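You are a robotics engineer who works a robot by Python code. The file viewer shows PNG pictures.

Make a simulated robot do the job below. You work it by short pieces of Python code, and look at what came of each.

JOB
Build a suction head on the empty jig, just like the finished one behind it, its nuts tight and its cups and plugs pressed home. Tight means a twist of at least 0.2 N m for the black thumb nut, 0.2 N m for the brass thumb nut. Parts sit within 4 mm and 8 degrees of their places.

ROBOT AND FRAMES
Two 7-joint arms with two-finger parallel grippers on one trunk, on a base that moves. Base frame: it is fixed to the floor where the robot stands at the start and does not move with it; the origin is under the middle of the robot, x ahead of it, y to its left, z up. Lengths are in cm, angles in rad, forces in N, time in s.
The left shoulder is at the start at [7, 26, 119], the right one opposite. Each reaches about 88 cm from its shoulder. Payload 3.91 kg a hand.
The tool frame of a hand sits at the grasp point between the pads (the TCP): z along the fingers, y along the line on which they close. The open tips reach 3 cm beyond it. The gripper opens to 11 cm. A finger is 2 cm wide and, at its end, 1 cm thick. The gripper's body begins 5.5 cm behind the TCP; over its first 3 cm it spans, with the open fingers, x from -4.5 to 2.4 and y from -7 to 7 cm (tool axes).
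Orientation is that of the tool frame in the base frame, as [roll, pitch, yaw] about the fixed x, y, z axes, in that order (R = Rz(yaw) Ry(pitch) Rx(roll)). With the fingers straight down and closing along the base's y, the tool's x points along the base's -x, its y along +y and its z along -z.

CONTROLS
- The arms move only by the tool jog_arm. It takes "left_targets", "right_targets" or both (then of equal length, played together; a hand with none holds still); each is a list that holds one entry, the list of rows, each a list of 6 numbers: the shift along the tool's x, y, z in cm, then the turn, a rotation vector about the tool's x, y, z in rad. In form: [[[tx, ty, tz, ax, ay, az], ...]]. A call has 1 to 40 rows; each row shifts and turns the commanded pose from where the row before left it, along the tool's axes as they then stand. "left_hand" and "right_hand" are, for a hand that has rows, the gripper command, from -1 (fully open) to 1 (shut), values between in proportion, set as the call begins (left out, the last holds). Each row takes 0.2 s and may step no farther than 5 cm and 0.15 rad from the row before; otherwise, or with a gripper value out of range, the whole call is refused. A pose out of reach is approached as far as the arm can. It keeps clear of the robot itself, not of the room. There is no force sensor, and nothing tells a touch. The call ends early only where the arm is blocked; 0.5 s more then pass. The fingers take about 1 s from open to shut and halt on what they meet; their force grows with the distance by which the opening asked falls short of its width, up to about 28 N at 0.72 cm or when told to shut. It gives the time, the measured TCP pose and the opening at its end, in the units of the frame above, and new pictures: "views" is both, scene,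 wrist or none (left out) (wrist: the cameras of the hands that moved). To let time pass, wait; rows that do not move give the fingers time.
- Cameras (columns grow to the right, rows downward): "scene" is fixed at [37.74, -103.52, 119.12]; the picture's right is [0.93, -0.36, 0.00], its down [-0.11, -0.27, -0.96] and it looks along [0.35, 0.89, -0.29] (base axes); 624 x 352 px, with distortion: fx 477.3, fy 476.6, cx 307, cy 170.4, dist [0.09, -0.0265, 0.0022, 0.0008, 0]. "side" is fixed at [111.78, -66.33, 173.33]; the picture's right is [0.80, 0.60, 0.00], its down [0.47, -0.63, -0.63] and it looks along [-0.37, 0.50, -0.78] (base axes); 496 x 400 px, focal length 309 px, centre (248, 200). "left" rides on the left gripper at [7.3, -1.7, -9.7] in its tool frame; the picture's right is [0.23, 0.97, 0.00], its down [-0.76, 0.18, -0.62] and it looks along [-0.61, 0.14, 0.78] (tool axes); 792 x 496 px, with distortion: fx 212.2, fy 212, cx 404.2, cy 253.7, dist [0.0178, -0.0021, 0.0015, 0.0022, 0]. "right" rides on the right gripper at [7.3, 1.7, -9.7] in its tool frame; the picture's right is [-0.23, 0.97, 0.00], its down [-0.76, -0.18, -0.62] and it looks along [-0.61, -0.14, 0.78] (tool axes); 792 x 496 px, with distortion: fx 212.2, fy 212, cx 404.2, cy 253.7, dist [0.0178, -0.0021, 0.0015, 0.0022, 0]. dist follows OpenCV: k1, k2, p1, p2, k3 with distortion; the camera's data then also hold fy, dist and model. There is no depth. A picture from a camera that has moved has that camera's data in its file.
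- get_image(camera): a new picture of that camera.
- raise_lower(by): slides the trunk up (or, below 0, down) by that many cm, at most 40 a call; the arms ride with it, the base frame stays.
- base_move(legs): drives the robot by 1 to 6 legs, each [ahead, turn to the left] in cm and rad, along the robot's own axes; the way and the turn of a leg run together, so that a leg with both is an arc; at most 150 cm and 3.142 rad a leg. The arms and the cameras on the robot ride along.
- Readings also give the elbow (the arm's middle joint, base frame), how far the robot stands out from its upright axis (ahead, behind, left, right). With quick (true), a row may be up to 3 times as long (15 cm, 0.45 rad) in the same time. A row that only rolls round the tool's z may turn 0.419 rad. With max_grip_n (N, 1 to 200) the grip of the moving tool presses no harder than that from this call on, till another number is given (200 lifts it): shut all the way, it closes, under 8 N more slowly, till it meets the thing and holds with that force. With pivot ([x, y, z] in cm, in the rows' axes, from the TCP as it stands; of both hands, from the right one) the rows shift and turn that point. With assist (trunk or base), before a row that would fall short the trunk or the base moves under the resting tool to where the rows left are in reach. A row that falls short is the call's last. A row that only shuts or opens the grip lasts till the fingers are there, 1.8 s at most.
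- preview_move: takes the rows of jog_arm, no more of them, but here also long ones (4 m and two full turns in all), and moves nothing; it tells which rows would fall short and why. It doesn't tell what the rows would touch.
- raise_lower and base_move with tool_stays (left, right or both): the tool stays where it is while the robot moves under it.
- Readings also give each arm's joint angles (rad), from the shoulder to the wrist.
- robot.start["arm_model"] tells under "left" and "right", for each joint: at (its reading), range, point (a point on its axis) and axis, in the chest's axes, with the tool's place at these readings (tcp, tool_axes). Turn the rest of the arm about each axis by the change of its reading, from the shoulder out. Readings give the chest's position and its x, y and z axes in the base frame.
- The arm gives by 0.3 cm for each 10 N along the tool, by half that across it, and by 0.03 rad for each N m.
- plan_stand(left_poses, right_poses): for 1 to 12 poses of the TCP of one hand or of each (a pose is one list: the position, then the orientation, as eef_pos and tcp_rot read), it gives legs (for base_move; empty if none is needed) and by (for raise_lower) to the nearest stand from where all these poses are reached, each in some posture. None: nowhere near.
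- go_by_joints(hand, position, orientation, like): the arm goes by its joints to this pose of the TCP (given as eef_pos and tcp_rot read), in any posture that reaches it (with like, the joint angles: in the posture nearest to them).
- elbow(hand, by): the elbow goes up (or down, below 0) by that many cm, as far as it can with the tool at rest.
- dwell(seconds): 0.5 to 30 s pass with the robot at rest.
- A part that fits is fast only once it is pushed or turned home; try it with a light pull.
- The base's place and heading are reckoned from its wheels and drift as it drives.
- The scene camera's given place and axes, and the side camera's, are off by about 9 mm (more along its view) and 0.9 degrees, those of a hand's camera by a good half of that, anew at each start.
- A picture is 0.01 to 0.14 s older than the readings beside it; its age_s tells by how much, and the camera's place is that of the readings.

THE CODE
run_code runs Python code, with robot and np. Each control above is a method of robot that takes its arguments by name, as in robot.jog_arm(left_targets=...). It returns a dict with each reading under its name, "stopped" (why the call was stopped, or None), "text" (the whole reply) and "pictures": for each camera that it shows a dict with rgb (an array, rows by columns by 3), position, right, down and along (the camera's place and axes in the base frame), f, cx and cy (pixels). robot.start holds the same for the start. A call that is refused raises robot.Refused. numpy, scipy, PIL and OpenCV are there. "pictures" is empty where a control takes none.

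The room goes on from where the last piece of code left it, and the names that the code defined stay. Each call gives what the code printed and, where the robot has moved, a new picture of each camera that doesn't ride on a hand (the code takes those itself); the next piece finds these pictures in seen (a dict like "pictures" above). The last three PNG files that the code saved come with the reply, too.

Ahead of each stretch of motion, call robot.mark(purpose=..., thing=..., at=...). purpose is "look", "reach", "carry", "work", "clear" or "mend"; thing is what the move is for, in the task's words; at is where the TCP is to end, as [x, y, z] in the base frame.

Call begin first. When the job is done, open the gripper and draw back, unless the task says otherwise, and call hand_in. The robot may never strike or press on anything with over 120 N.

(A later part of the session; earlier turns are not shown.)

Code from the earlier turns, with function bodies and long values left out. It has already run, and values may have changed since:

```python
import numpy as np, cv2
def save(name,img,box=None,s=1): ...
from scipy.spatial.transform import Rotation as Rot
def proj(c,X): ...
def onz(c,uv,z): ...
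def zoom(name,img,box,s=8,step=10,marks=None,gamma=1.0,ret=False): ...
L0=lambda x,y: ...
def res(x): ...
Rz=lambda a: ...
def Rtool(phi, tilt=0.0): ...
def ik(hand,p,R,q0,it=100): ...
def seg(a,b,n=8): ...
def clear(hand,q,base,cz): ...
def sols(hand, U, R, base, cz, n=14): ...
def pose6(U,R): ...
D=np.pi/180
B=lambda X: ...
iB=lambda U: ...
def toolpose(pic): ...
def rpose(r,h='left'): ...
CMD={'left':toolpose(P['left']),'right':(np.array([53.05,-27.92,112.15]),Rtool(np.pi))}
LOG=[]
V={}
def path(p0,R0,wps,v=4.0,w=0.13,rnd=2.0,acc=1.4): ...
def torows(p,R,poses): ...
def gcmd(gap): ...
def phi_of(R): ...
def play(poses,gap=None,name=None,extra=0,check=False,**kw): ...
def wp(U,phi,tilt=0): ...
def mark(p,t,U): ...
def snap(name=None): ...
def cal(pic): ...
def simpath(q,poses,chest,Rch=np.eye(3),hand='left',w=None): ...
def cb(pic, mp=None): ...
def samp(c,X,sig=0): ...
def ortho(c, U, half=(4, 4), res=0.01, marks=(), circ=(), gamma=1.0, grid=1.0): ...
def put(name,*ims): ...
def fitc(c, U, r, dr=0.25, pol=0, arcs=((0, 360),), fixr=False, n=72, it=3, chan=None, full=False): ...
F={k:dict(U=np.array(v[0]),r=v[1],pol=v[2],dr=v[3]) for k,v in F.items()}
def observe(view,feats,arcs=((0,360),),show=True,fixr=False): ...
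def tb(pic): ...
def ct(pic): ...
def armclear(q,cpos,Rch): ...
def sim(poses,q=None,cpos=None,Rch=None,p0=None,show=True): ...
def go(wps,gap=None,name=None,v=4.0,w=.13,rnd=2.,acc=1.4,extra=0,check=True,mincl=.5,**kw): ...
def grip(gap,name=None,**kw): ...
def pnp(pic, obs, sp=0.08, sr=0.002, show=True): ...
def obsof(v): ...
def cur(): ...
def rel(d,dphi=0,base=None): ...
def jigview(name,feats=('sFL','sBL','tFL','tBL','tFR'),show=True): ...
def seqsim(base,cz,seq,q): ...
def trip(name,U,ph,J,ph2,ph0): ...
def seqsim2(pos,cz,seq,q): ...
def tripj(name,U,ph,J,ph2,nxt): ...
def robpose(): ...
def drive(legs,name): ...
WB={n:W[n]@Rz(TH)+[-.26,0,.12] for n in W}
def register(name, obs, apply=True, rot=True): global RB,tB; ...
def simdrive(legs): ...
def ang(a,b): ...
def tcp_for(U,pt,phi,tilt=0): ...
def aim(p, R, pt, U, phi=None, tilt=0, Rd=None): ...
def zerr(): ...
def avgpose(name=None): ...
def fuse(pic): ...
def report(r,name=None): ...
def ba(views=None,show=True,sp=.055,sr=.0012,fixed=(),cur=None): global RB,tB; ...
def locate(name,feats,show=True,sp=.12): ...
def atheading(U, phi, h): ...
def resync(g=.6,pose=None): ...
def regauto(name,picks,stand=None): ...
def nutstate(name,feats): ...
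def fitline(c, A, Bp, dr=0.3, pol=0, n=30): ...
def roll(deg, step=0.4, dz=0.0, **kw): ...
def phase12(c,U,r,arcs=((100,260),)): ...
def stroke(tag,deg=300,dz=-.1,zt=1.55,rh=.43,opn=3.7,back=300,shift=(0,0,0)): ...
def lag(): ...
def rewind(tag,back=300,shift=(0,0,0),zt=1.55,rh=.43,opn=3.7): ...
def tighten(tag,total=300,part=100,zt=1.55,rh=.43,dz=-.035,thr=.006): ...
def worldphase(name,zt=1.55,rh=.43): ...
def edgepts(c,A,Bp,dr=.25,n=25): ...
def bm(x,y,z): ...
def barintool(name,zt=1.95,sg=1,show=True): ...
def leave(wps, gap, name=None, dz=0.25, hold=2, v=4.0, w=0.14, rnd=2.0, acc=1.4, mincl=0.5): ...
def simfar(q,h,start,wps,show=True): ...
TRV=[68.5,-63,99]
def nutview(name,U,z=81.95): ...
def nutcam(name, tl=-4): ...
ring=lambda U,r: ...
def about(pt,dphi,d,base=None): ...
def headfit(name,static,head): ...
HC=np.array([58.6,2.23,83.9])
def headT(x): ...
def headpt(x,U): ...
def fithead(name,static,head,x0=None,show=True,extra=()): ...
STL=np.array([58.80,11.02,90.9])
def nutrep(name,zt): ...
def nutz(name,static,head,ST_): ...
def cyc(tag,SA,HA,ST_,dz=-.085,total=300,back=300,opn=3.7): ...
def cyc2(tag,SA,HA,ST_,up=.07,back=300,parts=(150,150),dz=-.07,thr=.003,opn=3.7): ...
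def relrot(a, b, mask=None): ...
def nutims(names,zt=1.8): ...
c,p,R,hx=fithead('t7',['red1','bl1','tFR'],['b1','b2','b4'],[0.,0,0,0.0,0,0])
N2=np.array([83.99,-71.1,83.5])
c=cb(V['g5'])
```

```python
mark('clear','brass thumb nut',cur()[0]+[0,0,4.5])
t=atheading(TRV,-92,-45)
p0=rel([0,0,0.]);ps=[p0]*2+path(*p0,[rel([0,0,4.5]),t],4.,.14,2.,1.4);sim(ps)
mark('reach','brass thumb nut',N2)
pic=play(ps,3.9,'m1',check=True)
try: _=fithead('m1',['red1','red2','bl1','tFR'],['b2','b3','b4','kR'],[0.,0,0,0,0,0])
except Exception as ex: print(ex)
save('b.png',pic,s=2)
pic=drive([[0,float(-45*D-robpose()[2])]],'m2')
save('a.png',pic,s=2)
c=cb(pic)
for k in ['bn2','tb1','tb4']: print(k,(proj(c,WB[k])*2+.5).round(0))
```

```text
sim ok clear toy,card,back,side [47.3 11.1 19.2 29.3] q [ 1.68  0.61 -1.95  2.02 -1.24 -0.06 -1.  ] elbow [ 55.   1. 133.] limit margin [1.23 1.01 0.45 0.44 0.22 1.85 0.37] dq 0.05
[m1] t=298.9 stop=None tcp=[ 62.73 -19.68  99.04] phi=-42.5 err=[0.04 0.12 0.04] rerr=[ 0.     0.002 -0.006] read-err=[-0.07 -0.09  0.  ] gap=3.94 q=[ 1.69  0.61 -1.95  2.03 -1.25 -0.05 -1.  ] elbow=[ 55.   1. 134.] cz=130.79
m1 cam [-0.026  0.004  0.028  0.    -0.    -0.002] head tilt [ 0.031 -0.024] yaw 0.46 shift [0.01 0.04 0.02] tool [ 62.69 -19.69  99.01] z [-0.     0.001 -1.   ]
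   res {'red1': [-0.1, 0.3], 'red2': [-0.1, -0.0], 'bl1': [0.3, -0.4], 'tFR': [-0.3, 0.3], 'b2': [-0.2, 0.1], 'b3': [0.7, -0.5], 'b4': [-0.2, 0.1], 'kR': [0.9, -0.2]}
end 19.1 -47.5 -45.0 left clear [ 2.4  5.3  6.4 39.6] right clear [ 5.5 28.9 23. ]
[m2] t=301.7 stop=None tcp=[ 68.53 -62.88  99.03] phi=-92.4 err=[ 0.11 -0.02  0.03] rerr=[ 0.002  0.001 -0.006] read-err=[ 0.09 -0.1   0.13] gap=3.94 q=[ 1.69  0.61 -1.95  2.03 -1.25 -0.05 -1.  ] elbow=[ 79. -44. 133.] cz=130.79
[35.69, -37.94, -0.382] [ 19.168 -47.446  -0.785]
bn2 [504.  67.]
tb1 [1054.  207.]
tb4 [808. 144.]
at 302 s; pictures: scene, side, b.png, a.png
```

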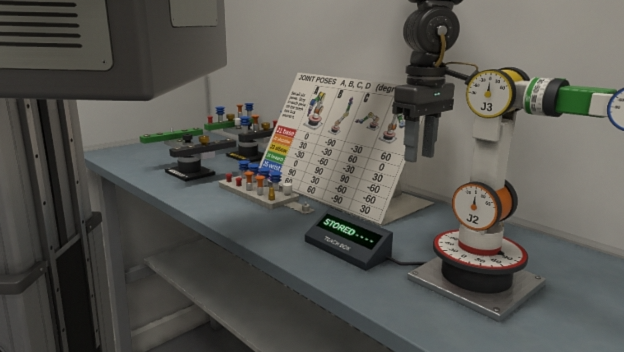

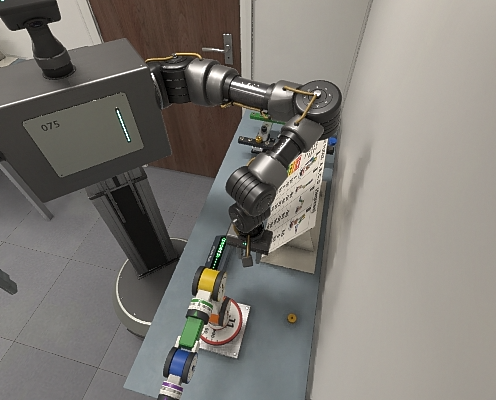

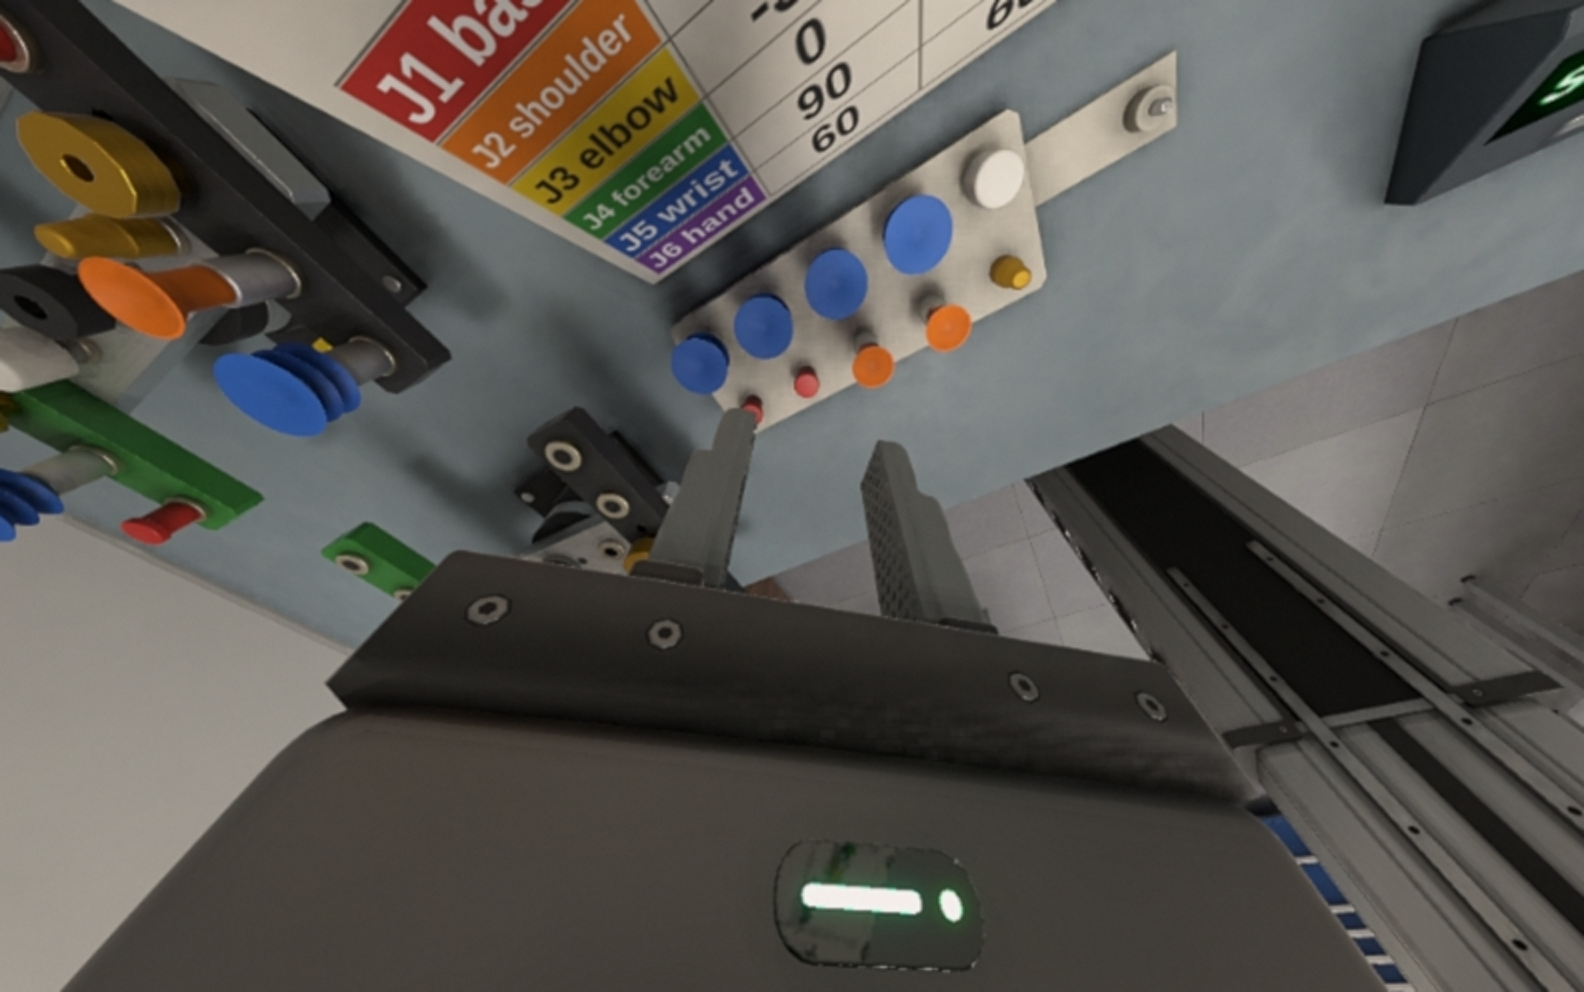

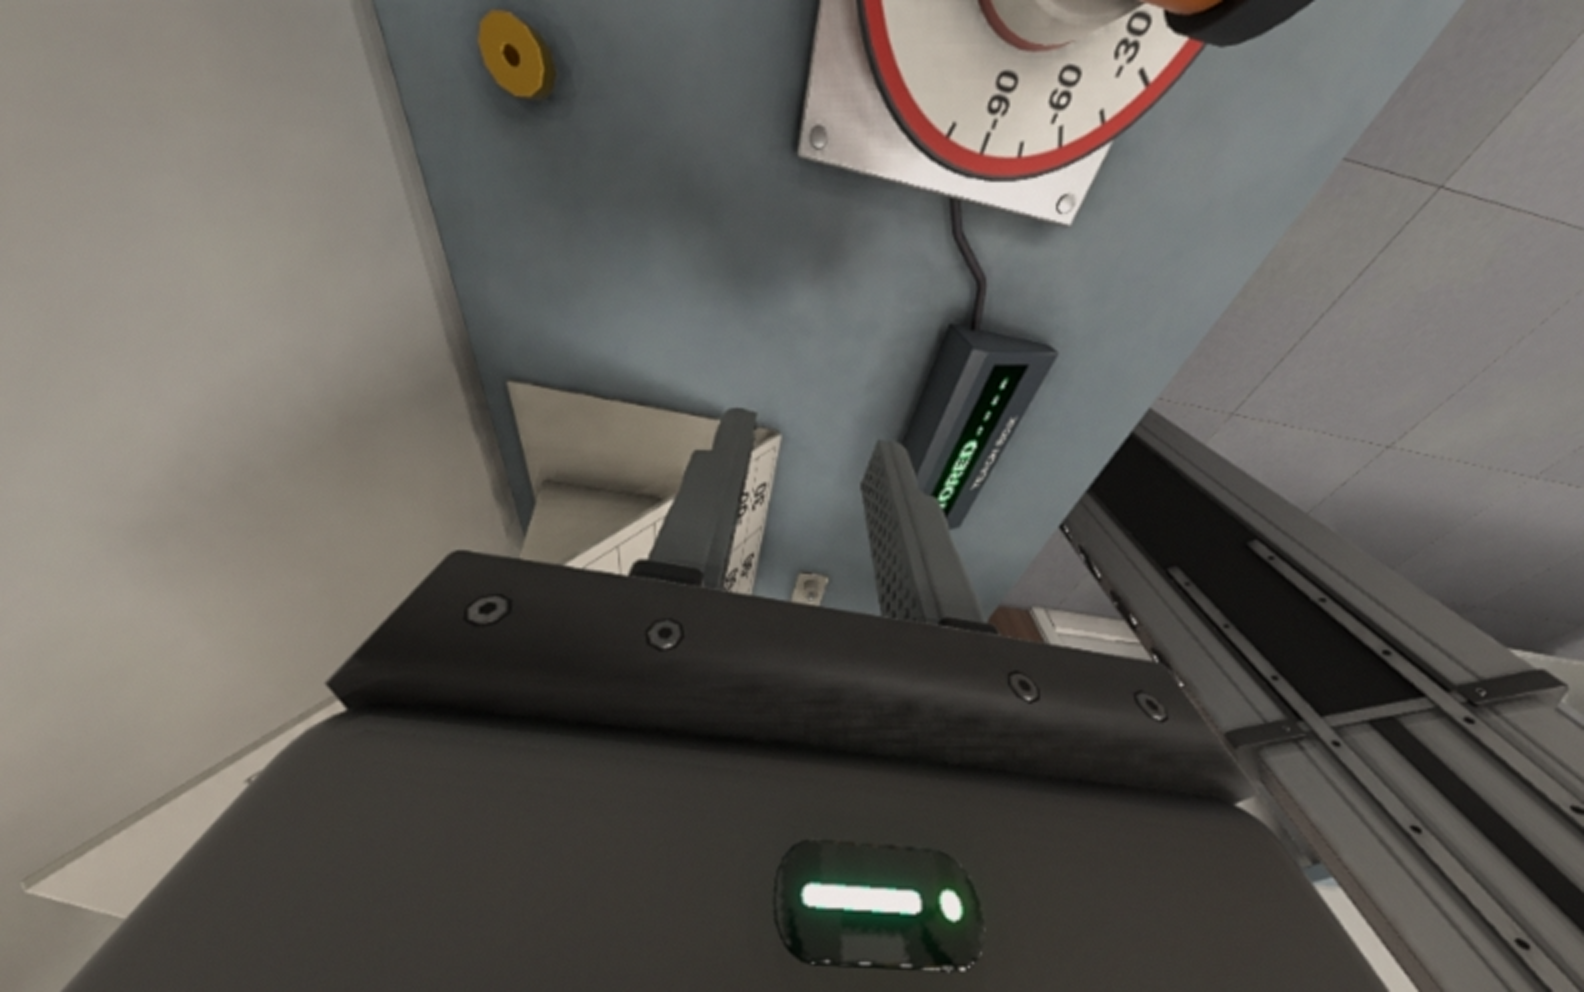

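```python
register('m2',[(WB['bn2'],L0(512,55)),(WB['tb1'],L0(1066,204)),(WB['tb4'],L0(818,137))])
resync(.5)
c=cb(V['m2']);o=fitc(c,[84,-71.1,82.03],.32,.25,1);o2=fitc(c,o[0],1.27,.2,-1,chan=(1,0,-1));print(o,o2,phase12(c,o2[0],o2[1],((0,360),)))
N2=np.r_[o[0][:2],83.55]
pic=go([wp([78.5,-66.5,97],-115),wp(N2+[-.6,.2,9],-138),wp(N2+[-.1,0,4.5],-141.4)],name='m3',rnd=3.)
c=cb(pic);o=fitc(c,[N2[0],N2[1],82.03],.32,.3,1);o2=fitc(c,o[0],1.27,.2,-1,chan=(1,0,-1));print(o,o2,phase12(c,o2[0],o2[1],((0,360),)))
save('a.png',pic,s=2)
```

```text
register [-0.448 -0.34  -0.007  0.    -0.041  0.062  0.    -0.    -0.   ] res [[-0.0, -0.1], [-0.5, -0.3], [0.5, 0.2]]
(array([ 83.983, -71.096,  82.03 ]), np.float64(0.326), 0.006) (array([ 83.969, -71.092,  82.03 ]), np.float64(1.276), 0.009) (np.float64(23.5), np.float64(0.017))
sim ok clear toy,card,back,side [ 2.9  7.8  2.  73.3] q [ 1.51  0.34 -2.22  1.05 -0.95  0.26 -2.45] elbow [ 76. -52. 127.] limit margin [1.28 0.74 0.35 0.52 0.23 1.75 0.55] dq 0.14
[m3] t=304.9 stop=None tcp=[ 83.64 -71.2   88.16] phi=-141.5 err=[-0.24 -0.1   0.11] rerr=[ 0.002  0.003 -0.001] read-err=[ 0.17 -0.   -0.01] gap=3.94 q=[ 1.5   0.34 -2.19  1.04 -0.97  0.26 -2.47] elbow=[ 76. -52. 127.] cz=130.79
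(array([ 83.912, -70.974,  82.03 ]), np.float64(0.323), 0.005) (array([ 83.898, -70.989,  82.03 ]), np.float64(1.275), 0.007) (np.float64(22.7), np.float64(0.012))
at 305 s; pictures: scene, side, a.png
```

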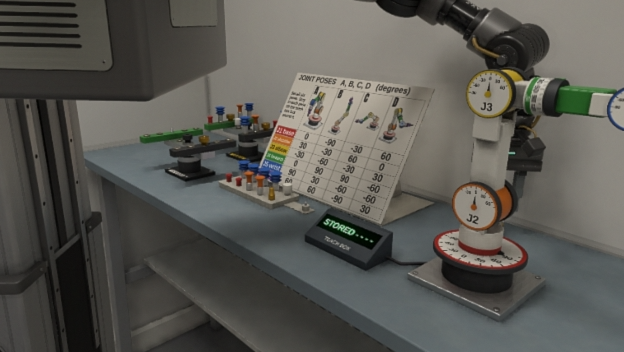

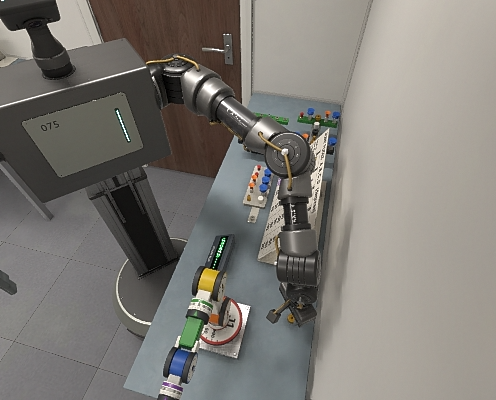

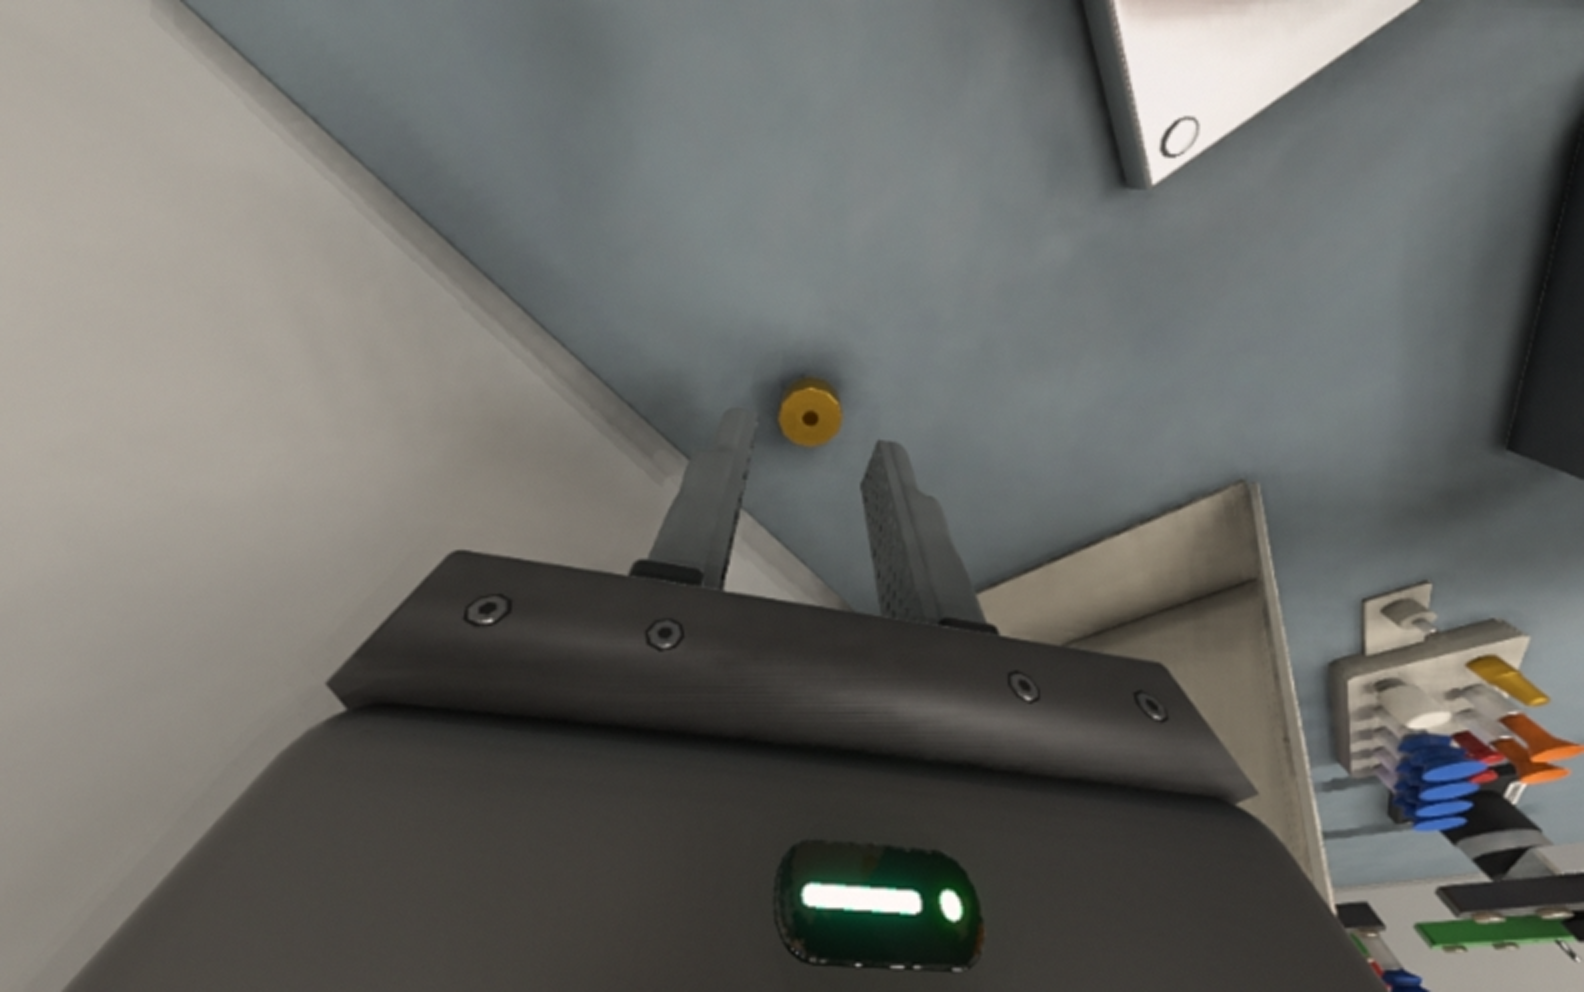

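```python
p,R=tb(V['m3']);d=np.r_[o[0][:2],0]-np.r_[p[:2],0]-R@[0,.03,0];d=np.r_[d[:2]*.85,83.58-.5*(p[2]+cur()[0][2])];print(d)
pic=go([rel(d,-.5)],name='m4',v=2.5);h=nutrep('m4',1.55)
assert abs(h[1])<.35 and abs(h[0])<.3
pic=grip(0,'m5');h=nutrep('m5',1.55)
put('a.png',*nutims(['m4','m5'],1.55))
```

```text
[ 0.176  0.175 -4.522]
sim ok clear toy,card,back,side [ 7.8  8.9  1.9 73.4] q [ 1.41  0.3  -2.22  0.91 -0.9   0.27 -2.51] elbow [ 74. -53. 123.] limit margin [1.48 0.7  0.34 0.87 0.51 1.73 0.49] dq 0.05
[m4] t=306.1 stop=None tcp=[ 84.05 -70.99  83.65] phi=-142.0 err=[-0.01 -0.07  0.12] rerr=[ 0.002  0.004 -0.002] read-err=[-0.12  0.04  0.02] gap=3.94 q=[ 1.41  0.3  -2.22  0.9  -0.91  0.28 -2.51] elbow=[ 74. -53. 123.] cz=130.79
   hole in tool [0.136 0.015 1.55 ] (np.float64(0.32), 0.006) phase (np.float64(15.6), np.float64(0.016)) zerr 0.13 lag -0.0015
[m5] t=307.1 stop=None tcp=[ 84.04 -71.    83.61] phi=-141.9 err=[-0.02 -0.08  0.08] rerr=[-0.005 -0.002 -0.   ] read-err=[-0.12  0.08  0.07] gap=2.51 q=[ 1.42  0.3  -2.22  0.92 -0.9   0.26 -2.51] elbow=[ 74. -53. 123.] cz=130.79
   hole in tool [ 0.189 -0.     1.55 ] (np.float64(0.315), 0.006) phase (np.float64(17.0), np.float64(0.019)) zerr 0.12 lag 0.0001
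at 307 s; pictures: scene, side, a.png
```

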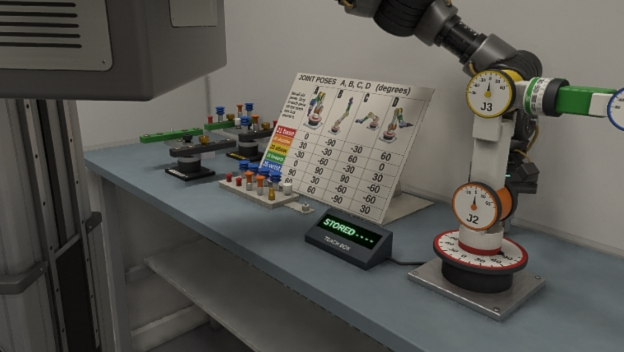

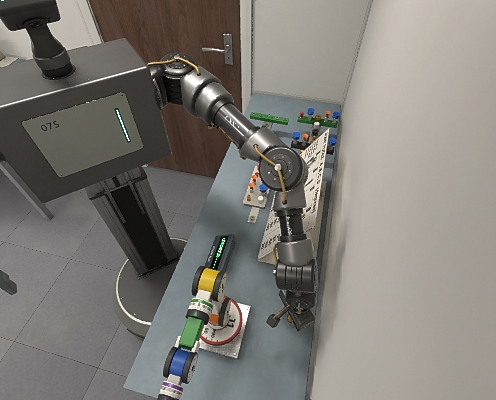

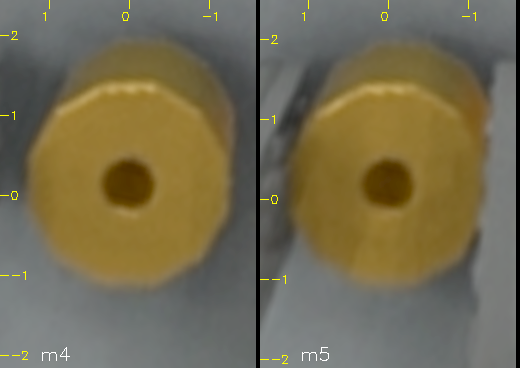

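```python
mark('carry','brass thumb nut',[58.85,11.0,93.7])
pic=go([rel([-.2,0,3.5]),wp(N2+[-1.2,.3,9],-138),wp([78.5,-66.5,97],-115),wp(TRV,-92)],name='m6',rnd=3.)
h=nutrep('m6',1.67)
pic=drive([[0,float(5*D-robpose()[2])]],'m7')
c=cb(pic)
for n in ['sBL','red1','red2','bl1','bl2','tFR']: print(n,(proj(c,F[n]['U'])*2+.5).round(1))
save('a.png',pic,s=2)
```

```text
sim ok clear toy,card,back,side [ 2.3  7.9  1.9 73.4] q [ 1.66  0.6  -1.91  2.02 -1.28 -0.06 -1.  ] elbow [ 79. -43. 133.] limit margin [1.31 0.71 0.35 0.5  0.19 1.74 0.5 ] dq 0.14
[m6] t=309.8 stop=None tcp=[ 68.35 -63.16  98.95] phi=-92.1 err=[-0.15 -0.16 -0.05] rerr=[ 0.004 -0.005 -0.001] read-err=[ 0.18  0.09 -0.02] gap=2.51 q=[ 1.69  0.58 -1.96  2.02 -1.24 -0.05 -0.99] elbow=[ 79. -44. 134.] cz=130.8
   hole in tool [0.112 0.023 1.67 ] (np.float64(0.325), 0.005) phase (np.float64(14.7), np.float64(0.015)) zerr -0.06 lag -0.001
end 19.4 -47.5 5.0 left clear [ 3.7  5.3  6.5 39.2] right clear [ 5.4 27.4 21.9]
[m7] t=312.6 stop=None tcp=[ 63.24 -20.45  99.04] phi=-42.9 err=[0.22 0.01 0.04] rerr=[ 0.006  0.002 -0.005] read-err=[-0.14 -0.03 -0.04] gap=2.51 q=[ 1.69  0.58 -1.96  2.02 -1.24 -0.05 -0.99] elbow=[ 55.   0. 134.] cz=130.74
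[35.68, -37.78, 0.482] [ 19.294 -47.676   0.084]
sBL [529.2 505.6]
red1 [746.1 426.5]
red2 [800.4 397.3]
bl1 [695.  380.1]
bl2 [757.  342.7]
tFR [394.7 301.6]
at 313 s; pictures: scene, side, a.png
```

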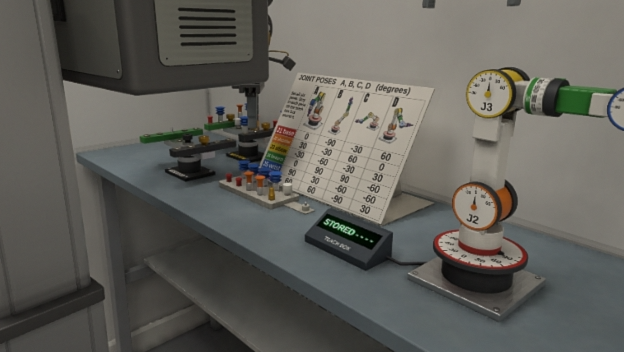

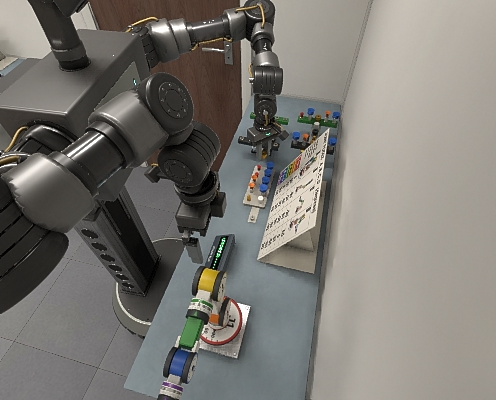

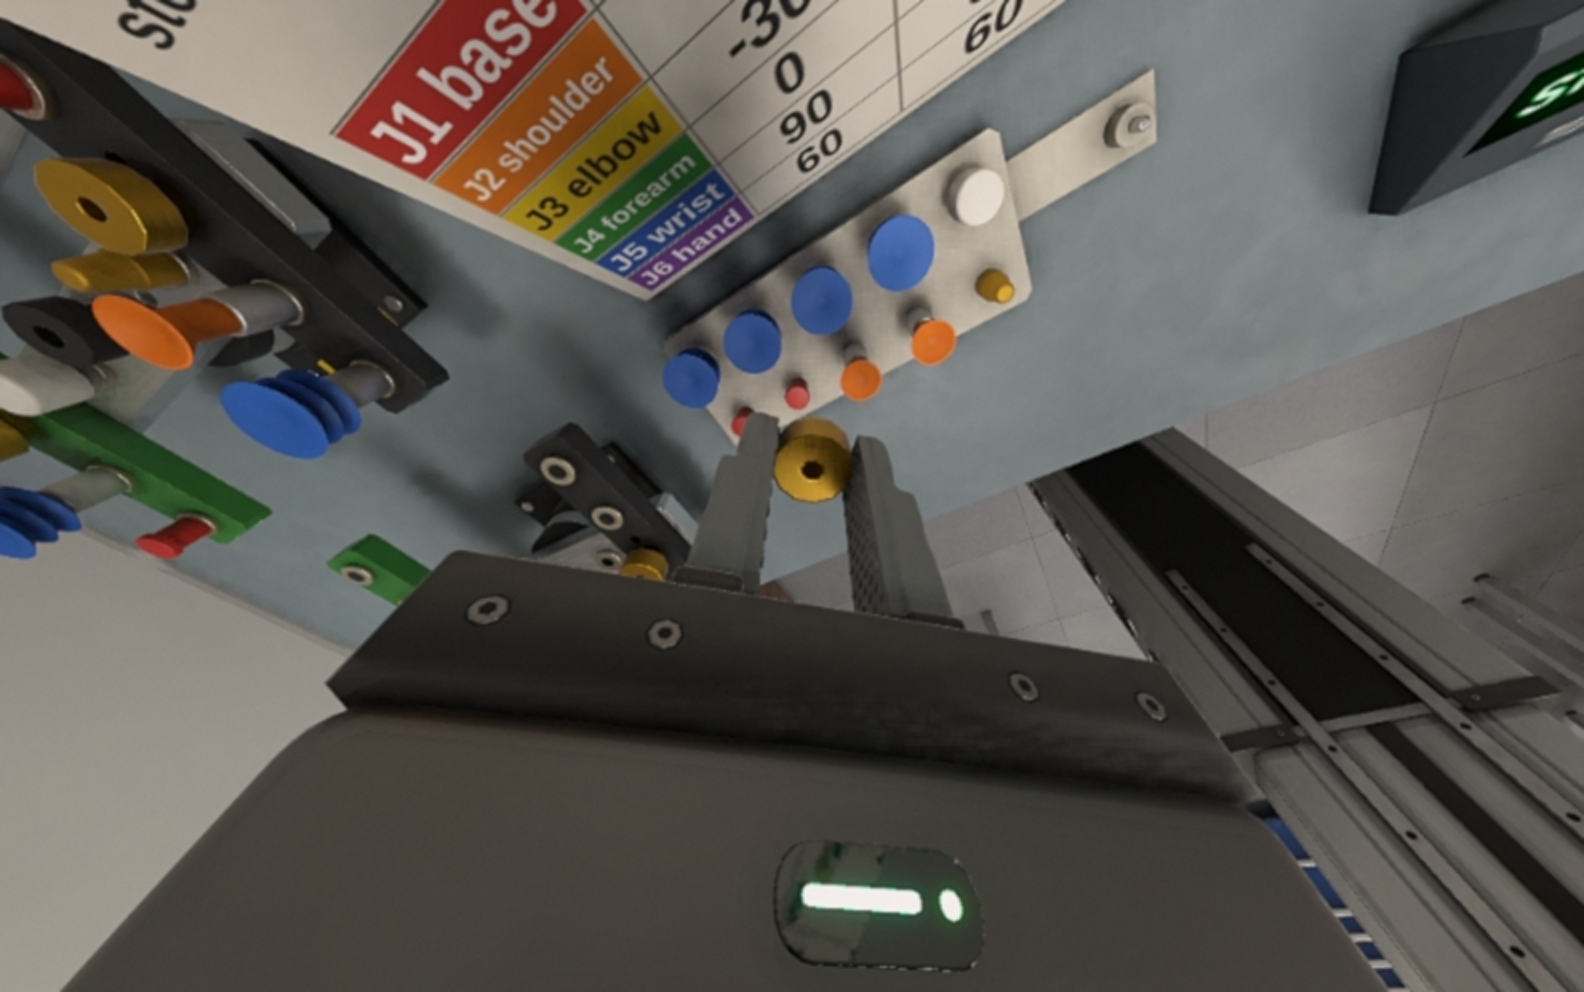

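```python
regauto('m7',{'sBL':(527,506),'red2':(797,394),'bl1':(690,378),'bl2':(753,341),'tFR':(393,302)})
resync(.5)
def unhead(x,P): R,t=headT(x);return (np.array(P)-HC-t)@R+HC
c,p,R,hx=fithead('t1a',['sFL','sFR','red1','red2'],['b1','b2','b3','b4','kR','kL'],show=False)
for n,x in [('g1',-7.17),('g2',-3.58),('g3',3.58),('g4',7.17)]:
    o=fitc(c,headpt(hx,bm(x,8.78,90.12)),.44,.25,1);U=unhead(hx,o[0]);F[n]=dict(U=U,r=.44,pol=1,dr=.25);print(n,U.round(3),o[1:],bm(x,8.78,90.12).round(2))
HN=np.array([.11,.023,3.68]);hx0=np.array([0,0,-.6*D,0,0,0]);TL=headpt(hx0,STL);print(TL)
Uh=tcp_for(TL+[0,0,2.],HN,60)
pic=go([wp([59.6,0,98.3],25),wp(Uh+[0,-1,1],57),wp(Uh,60)],name='m8',w=.14)
save('a.png',pic,s=2)
```

```text
register [ 0.16   0.157  0.006 -0.     0.025 -0.033  0.    -0.    -0.   ] res [[0.4, -0.2], [0.0, 0.6], [0.5, 0.2], [-0.2, -0.3], [-0.7, 0.0]]
register [-0.114  0.135 -0.005 -0.     0.015 -0.02   0.    -0.001 -0.   ] res [[0.1, -0.1], [-0.4, 0.2], [0.3, -0.1], [0.1, -0.1], [-0.3, 0.1]]
g1 [51.615 11.184 90.12 ] (np.float64(0.436), 0.006) [51.63 11.21 90.12]
g2 [55.199 11.105 90.12 ] (np.float64(0.452), 0.005) [55.22 11.11 90.12]
g3 [62.39  10.975 90.12 ] (np.float64(0.425), 0.006) [62.38 10.92 90.12]
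g4 [65.991 10.909 90.12 ] (np.float64(0.42), 0.007) [65.96 10.82 90.12]
[58.892 11.017 90.9  ]
sim ok clear toy,card,back,side [47.  10.8 18.9 24.5] q [ 1.67  1.21 -2.01  1.61 -1.23  0.02 -0.22] elbow [ 37.  14. 131.] limit margin [1.26 1.   0.56 0.48 0.21 1.95 2.03] dq 0.06
[m8] t=316.2 stop=None tcp=[58.82 10.96 96.72] phi=59.9 err=[-0.    0.02  0.14] rerr=[ 0.004 -0.002 -0.002] read-err=[-0.01  0.12 -0.08] gap=2.51 q=[ 1.64  1.22 -1.97  1.61 -1.23  0.   -0.22] elbow=[ 37.  15. 131.] cz=131.18
at 316 s; pictures: scene, side, a.png
```

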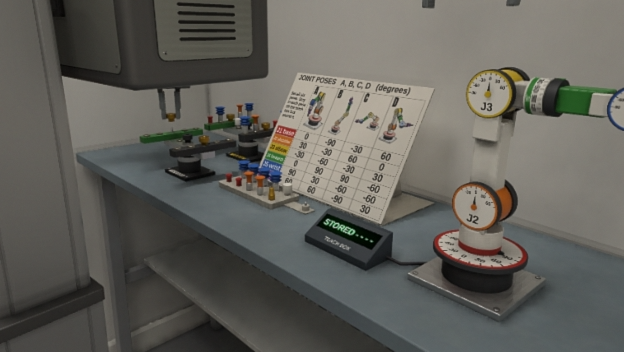

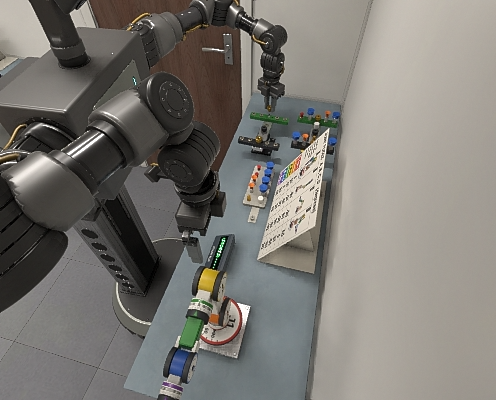

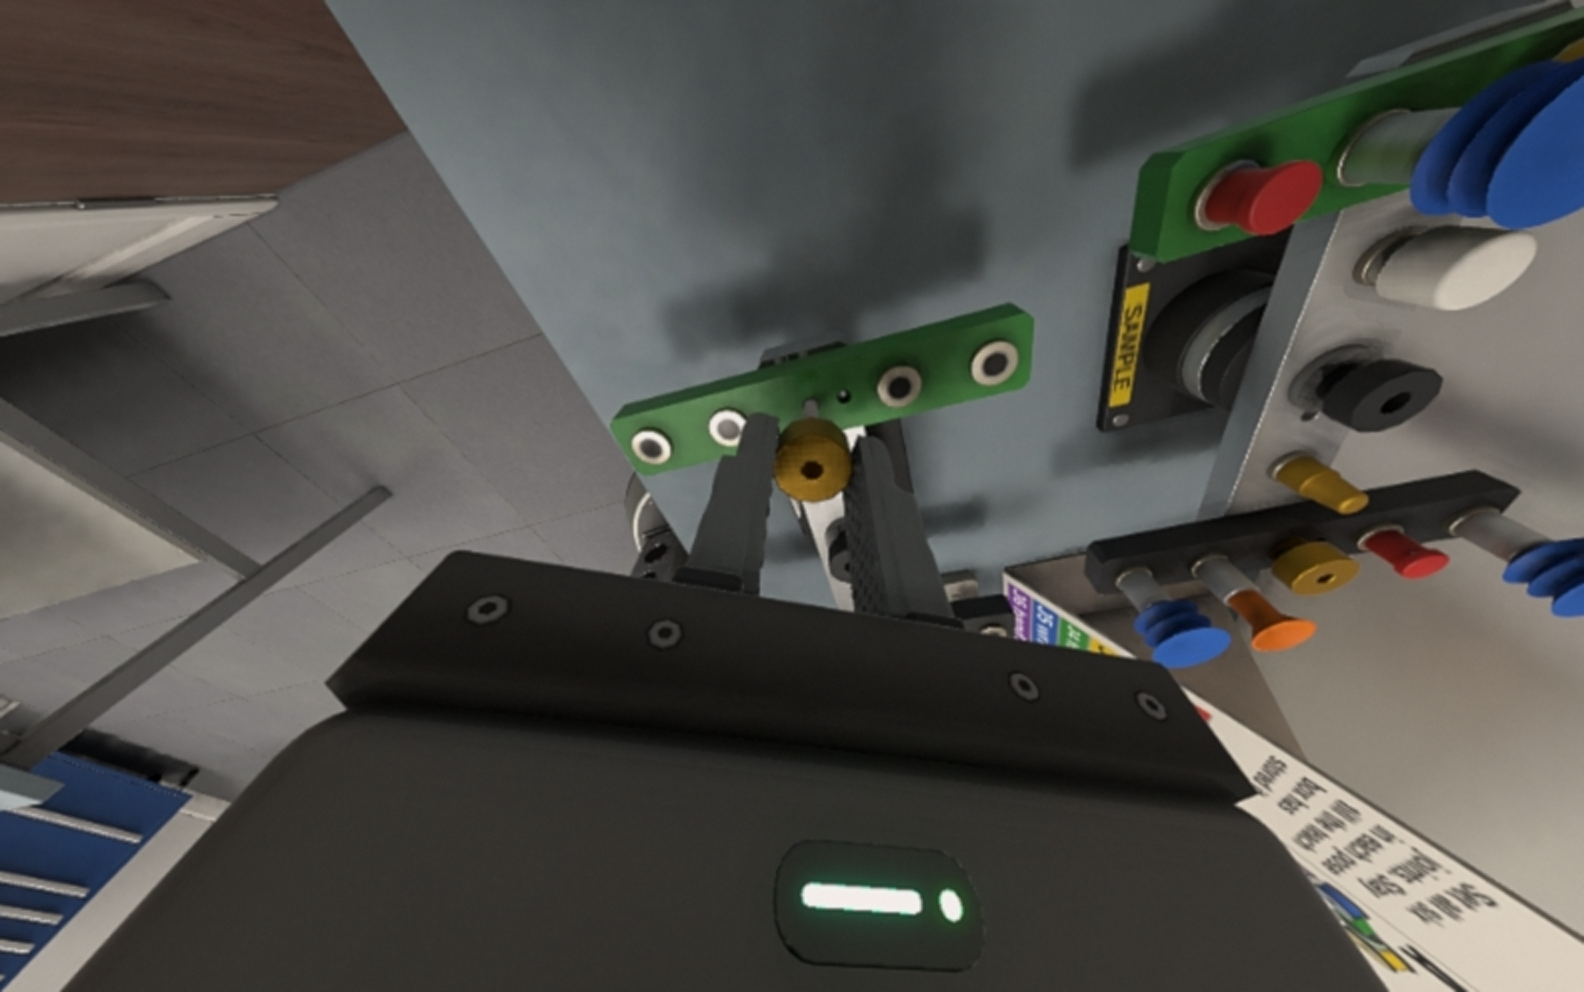

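```python
c,p,R,hx=fithead('m8',['tFL','tFR'],['g1','g2','g3','g4'],hx0)
TL=headpt(hx,STL);print('tip',TL,'bar centre',headpt(hx,np.mean([F[n]['U'] for n in ['g1','g2','g3','g4']],0)),'nut bottom',p+R@HN,'err',p+R@HN-TL)
print([fitc(c,headpt(hx,F[n]['U']),.44,.15,1)[0].round(3) for n in ['g1','g2','g3','g4']])
mk=np.r_[headpt(hx,ring(STL,.3)),headpt(hx,ring([STL[0],STL[1],89.7],.3)),headpt(hx,ring([STL[0]+1.4,STL[1]-.03,89.7],.27))]
put('a.png',zoom('',V['m8'],(385,185,435,255),s=12,marks=proj(c,mk),gamma=.7,ret=True),zoom('',V['m8'],(385,185,435,255),s=12,gamma=.7,ret=True))
h=nutrep('m8',1.67)
```

```text
m8 cam [ 0.073 -0.095 -0.035  0.001  0.    -0.   ] head tilt [0.002 0.   ] yaw -0.68 shift [0.   0.01 0.  ] tool [58.91 11.09 96.64] z [ 0.003  0.005 -1.   ]
   res {'tFL': [0.1, -0.1], 'tFR': [-0.1, 0.1], 'g1': [0.0, -0.0], 'g2': [-0.0, 0.1], 'g3': [0.0, -0.0], 'g4': [-0.0, 0.0]}
tip [58.909 11.017 90.926] bar centre [58.907 11.041 90.146] nut bottom [59.    11.191 92.964] err [0.091 0.174 2.038]
[array([51.721, 11.265, 90.15 ]), array([55.314, 11.15 , 90.148]), array([62.494, 10.929, 90.144]), array([66.1  , 10.822, 90.142])]
   hole in tool [0.106 0.015 1.67 ] (np.float64(0.347), 0.01) phase (np.float64(12.9), np.float64(0.013)) zerr 0.1 lag -0.0017
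at 316 s; pictures: a.png
```

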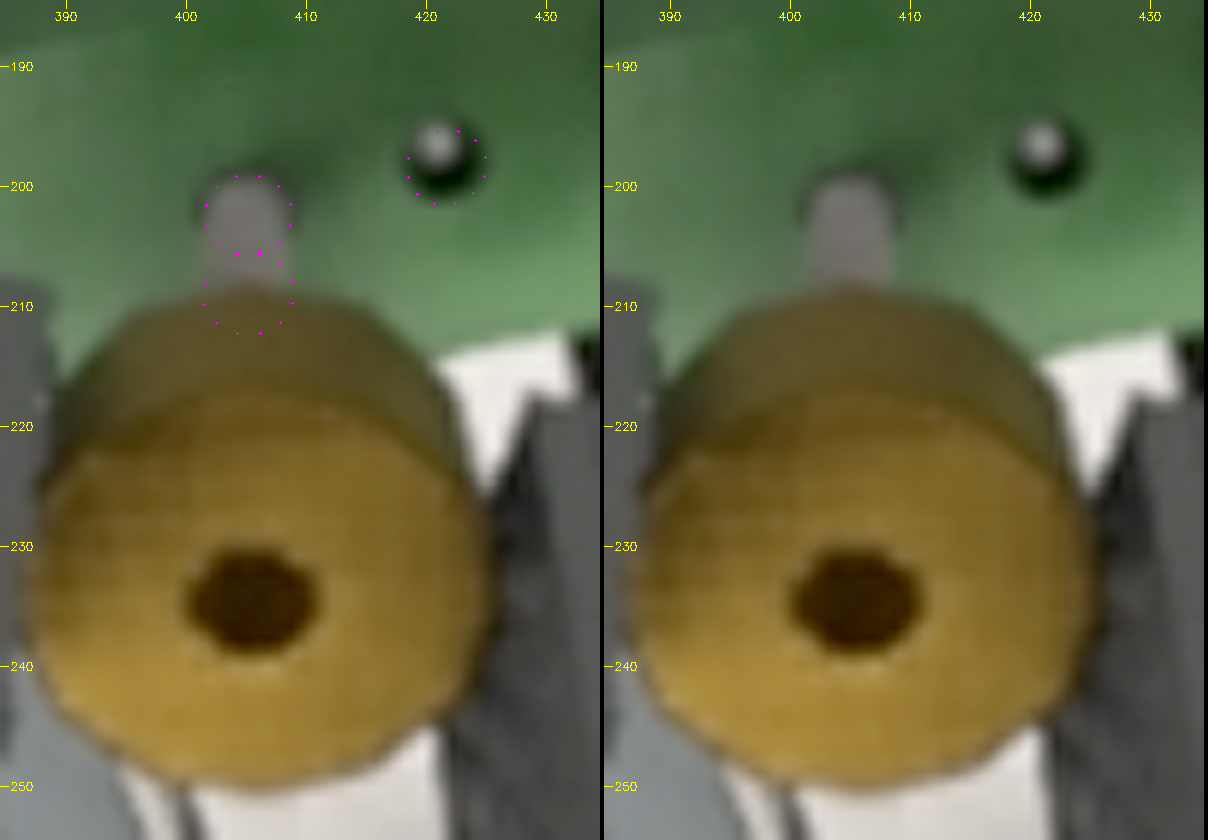

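```python
STL=np.array([58.80,11.035,90.9])
pic=go([rel([-.07,-.11,-1.5])],name='m9',v=1.5,acc=.7)
c,p,R,hx=fithead('m9',['tFL','tFR'],['g1','g2','g3','g4'],hx0)
TL=headpt(hx,STL);e=p+R@HN-TL;print('tip',TL,'err',e,zerr())
```

```text
sim ok clear toy,card,back,side [61.9 24.4 26.1 24.5] q [ 1.6   1.21 -1.98  1.6  -1.19  0.   -0.22] elbow [ 37.  14. 130.] limit margin [1.34 1.35 0.58 0.91 0.24 2.   2.78] dq 0.02
[m9] t=317.9 stop=None tcp=[58.8  11.01 95.16] phi=59.8 err=[0.05 0.19 0.08] rerr=[ 0.005 -0.002 -0.004] read-err=[-0.02 -0.2  -0.12] gap=2.51 q=[ 1.6   1.21 -1.98  1.6  -1.19 -0.01 -0.22] elbow=[ 37.  14. 130.] cz=131.18
m9 cam [ 0.059 -0.026 -0.074 -0.     0.    -0.   ] head tilt [-0.     0.004] yaw -0.9 shift [-0.02 -0.   -0.  ] tool [58.87 10.96 95.14] z [ 0.002  0.004 -1.   ]
   res {'tFL': [-0.1, -0.1], 'tFR': [0.1, 0.2], 'g1': [0.0, 0.0], 'g2': [-0.0, -0.0], 'g3': [-0.0, -0.0], 'g4': [0.0, 0.0]}
tip [58.95  11.031 90.906] err [0.005 0.025 0.559] 0.021290186763991414
at 318 s; pictures: scene, side
```

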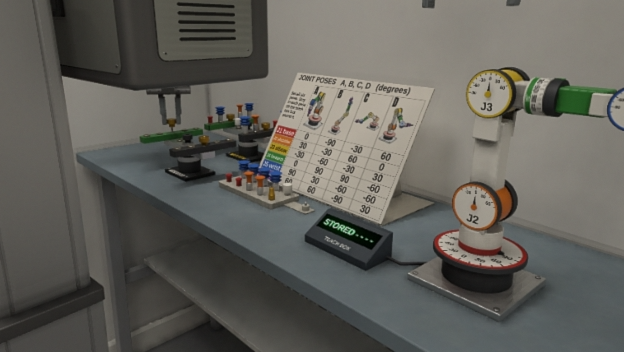

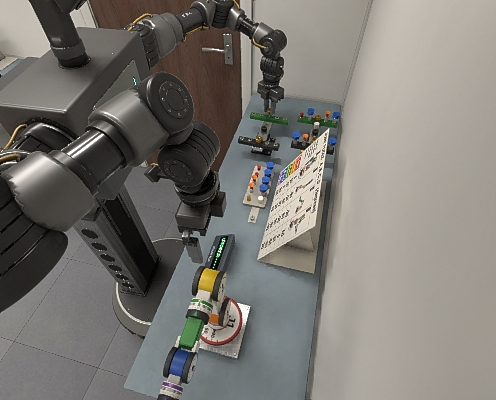

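```python
pic=play([rel([0,-.01,-z]) for z in (.25,.6,.82)],name='m10')
c,p,R,hx=fithead('m10',['tFL','tFR'],['g1','g2','g3','g4'],hx0)
TL=headpt(hx,STL);e=p+R@HN-TL;print('tip',TL,'err',e,zerr())
```

```text
[m10] t=318.8 stop=None tcp=[58.84 10.95 94.39] phi=59.8 err=[0.09 0.14 0.13] rerr=[ 0.003 -0.002 -0.003] read-err=[-0.07  0.04 -0.08] gap=2.51 q=[ 1.58  1.21 -1.98  1.59 -1.17 -0.01 -0.22] elbow=[ 37.  14. 130.] cz=131.18
m10 cam [ 0.076 -0.037  0.061 -0.     0.    -0.   ] head tilt [-0.002  0.005] yaw -0.94 shift [-0.02 -0.   -0.  ] tool [58.88 10.94 94.28] z [ 0.002  0.004 -1.   ]
   res {'tFL': [-0.1, 0.0], 'tFR': [0.1, -0.0], 'g1': [0.1, 0.0], 'g2': [-0.1, -0.0], 'g3': [-0.0, -0.0], 'g4': [0.0, 0.0]}
tip [58.963 11.041 90.897] err [-0.003 -0.007 -0.296] 0.09157628320294009
at 319 s; pictures: scene, side
```

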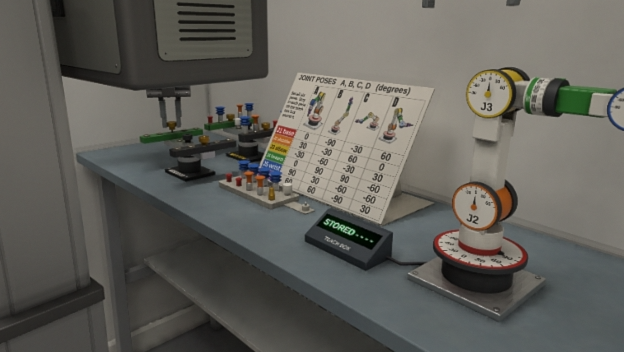

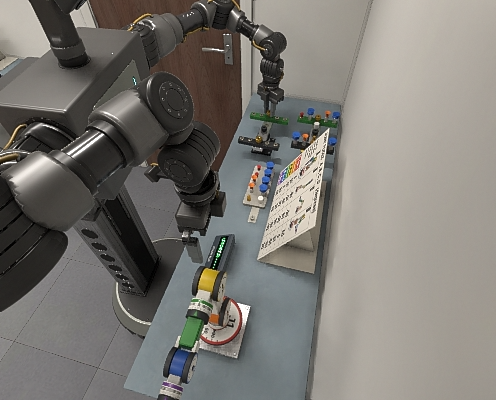

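```python
mark('work','brass thumb nut',[58.95,11.04,93.5])
ps=[about(HN,0,[0,0,-.25]),about(HN,-3,[0,0,-.47])]+[about(HN,a,[0,0,-.55-.04*i/16]) for i,a in enumerate(np.r_[np.arange(-9,-134,-8.2),-136])]
sim(ps)
pic=play(ps,name='m11',check=True);nutrep('m11',1.67)
save('a.png',pic,s=2)
```

```text
sim ok clear toy,card,back,side [61.9 21.5 22.6 24.6] q [ 1.73  1.16 -2.24  1.59 -1.04  0.05 -2.56] elbow [ 39.  14. 132.] limit margin [1.24 1.37 0.32 0.92 0.3  1.95 0.44] dq 0.02
[m11] t=323.1 stop=None tcp=[58.73 11.14 93.85] phi=-76.2 err=[-0.09  0.13  0.18] rerr=[-0.001 -0.004 -0.003] read-err=[-0.   -0.05 -0.03] gap=2.51 q=[ 1.68  1.18 -2.16  1.59 -1.08  0.03 -2.58] elbow=[ 38.  14. 131.] cz=131.12
   hole in tool [0.107 0.021 1.67 ] (np.float64(0.323), 0.004) phase (np.float64(14.5), np.float64(0.016)) zerr 0.17 lag -0.003
at 323 s; pictures: scene, side, a.png
```

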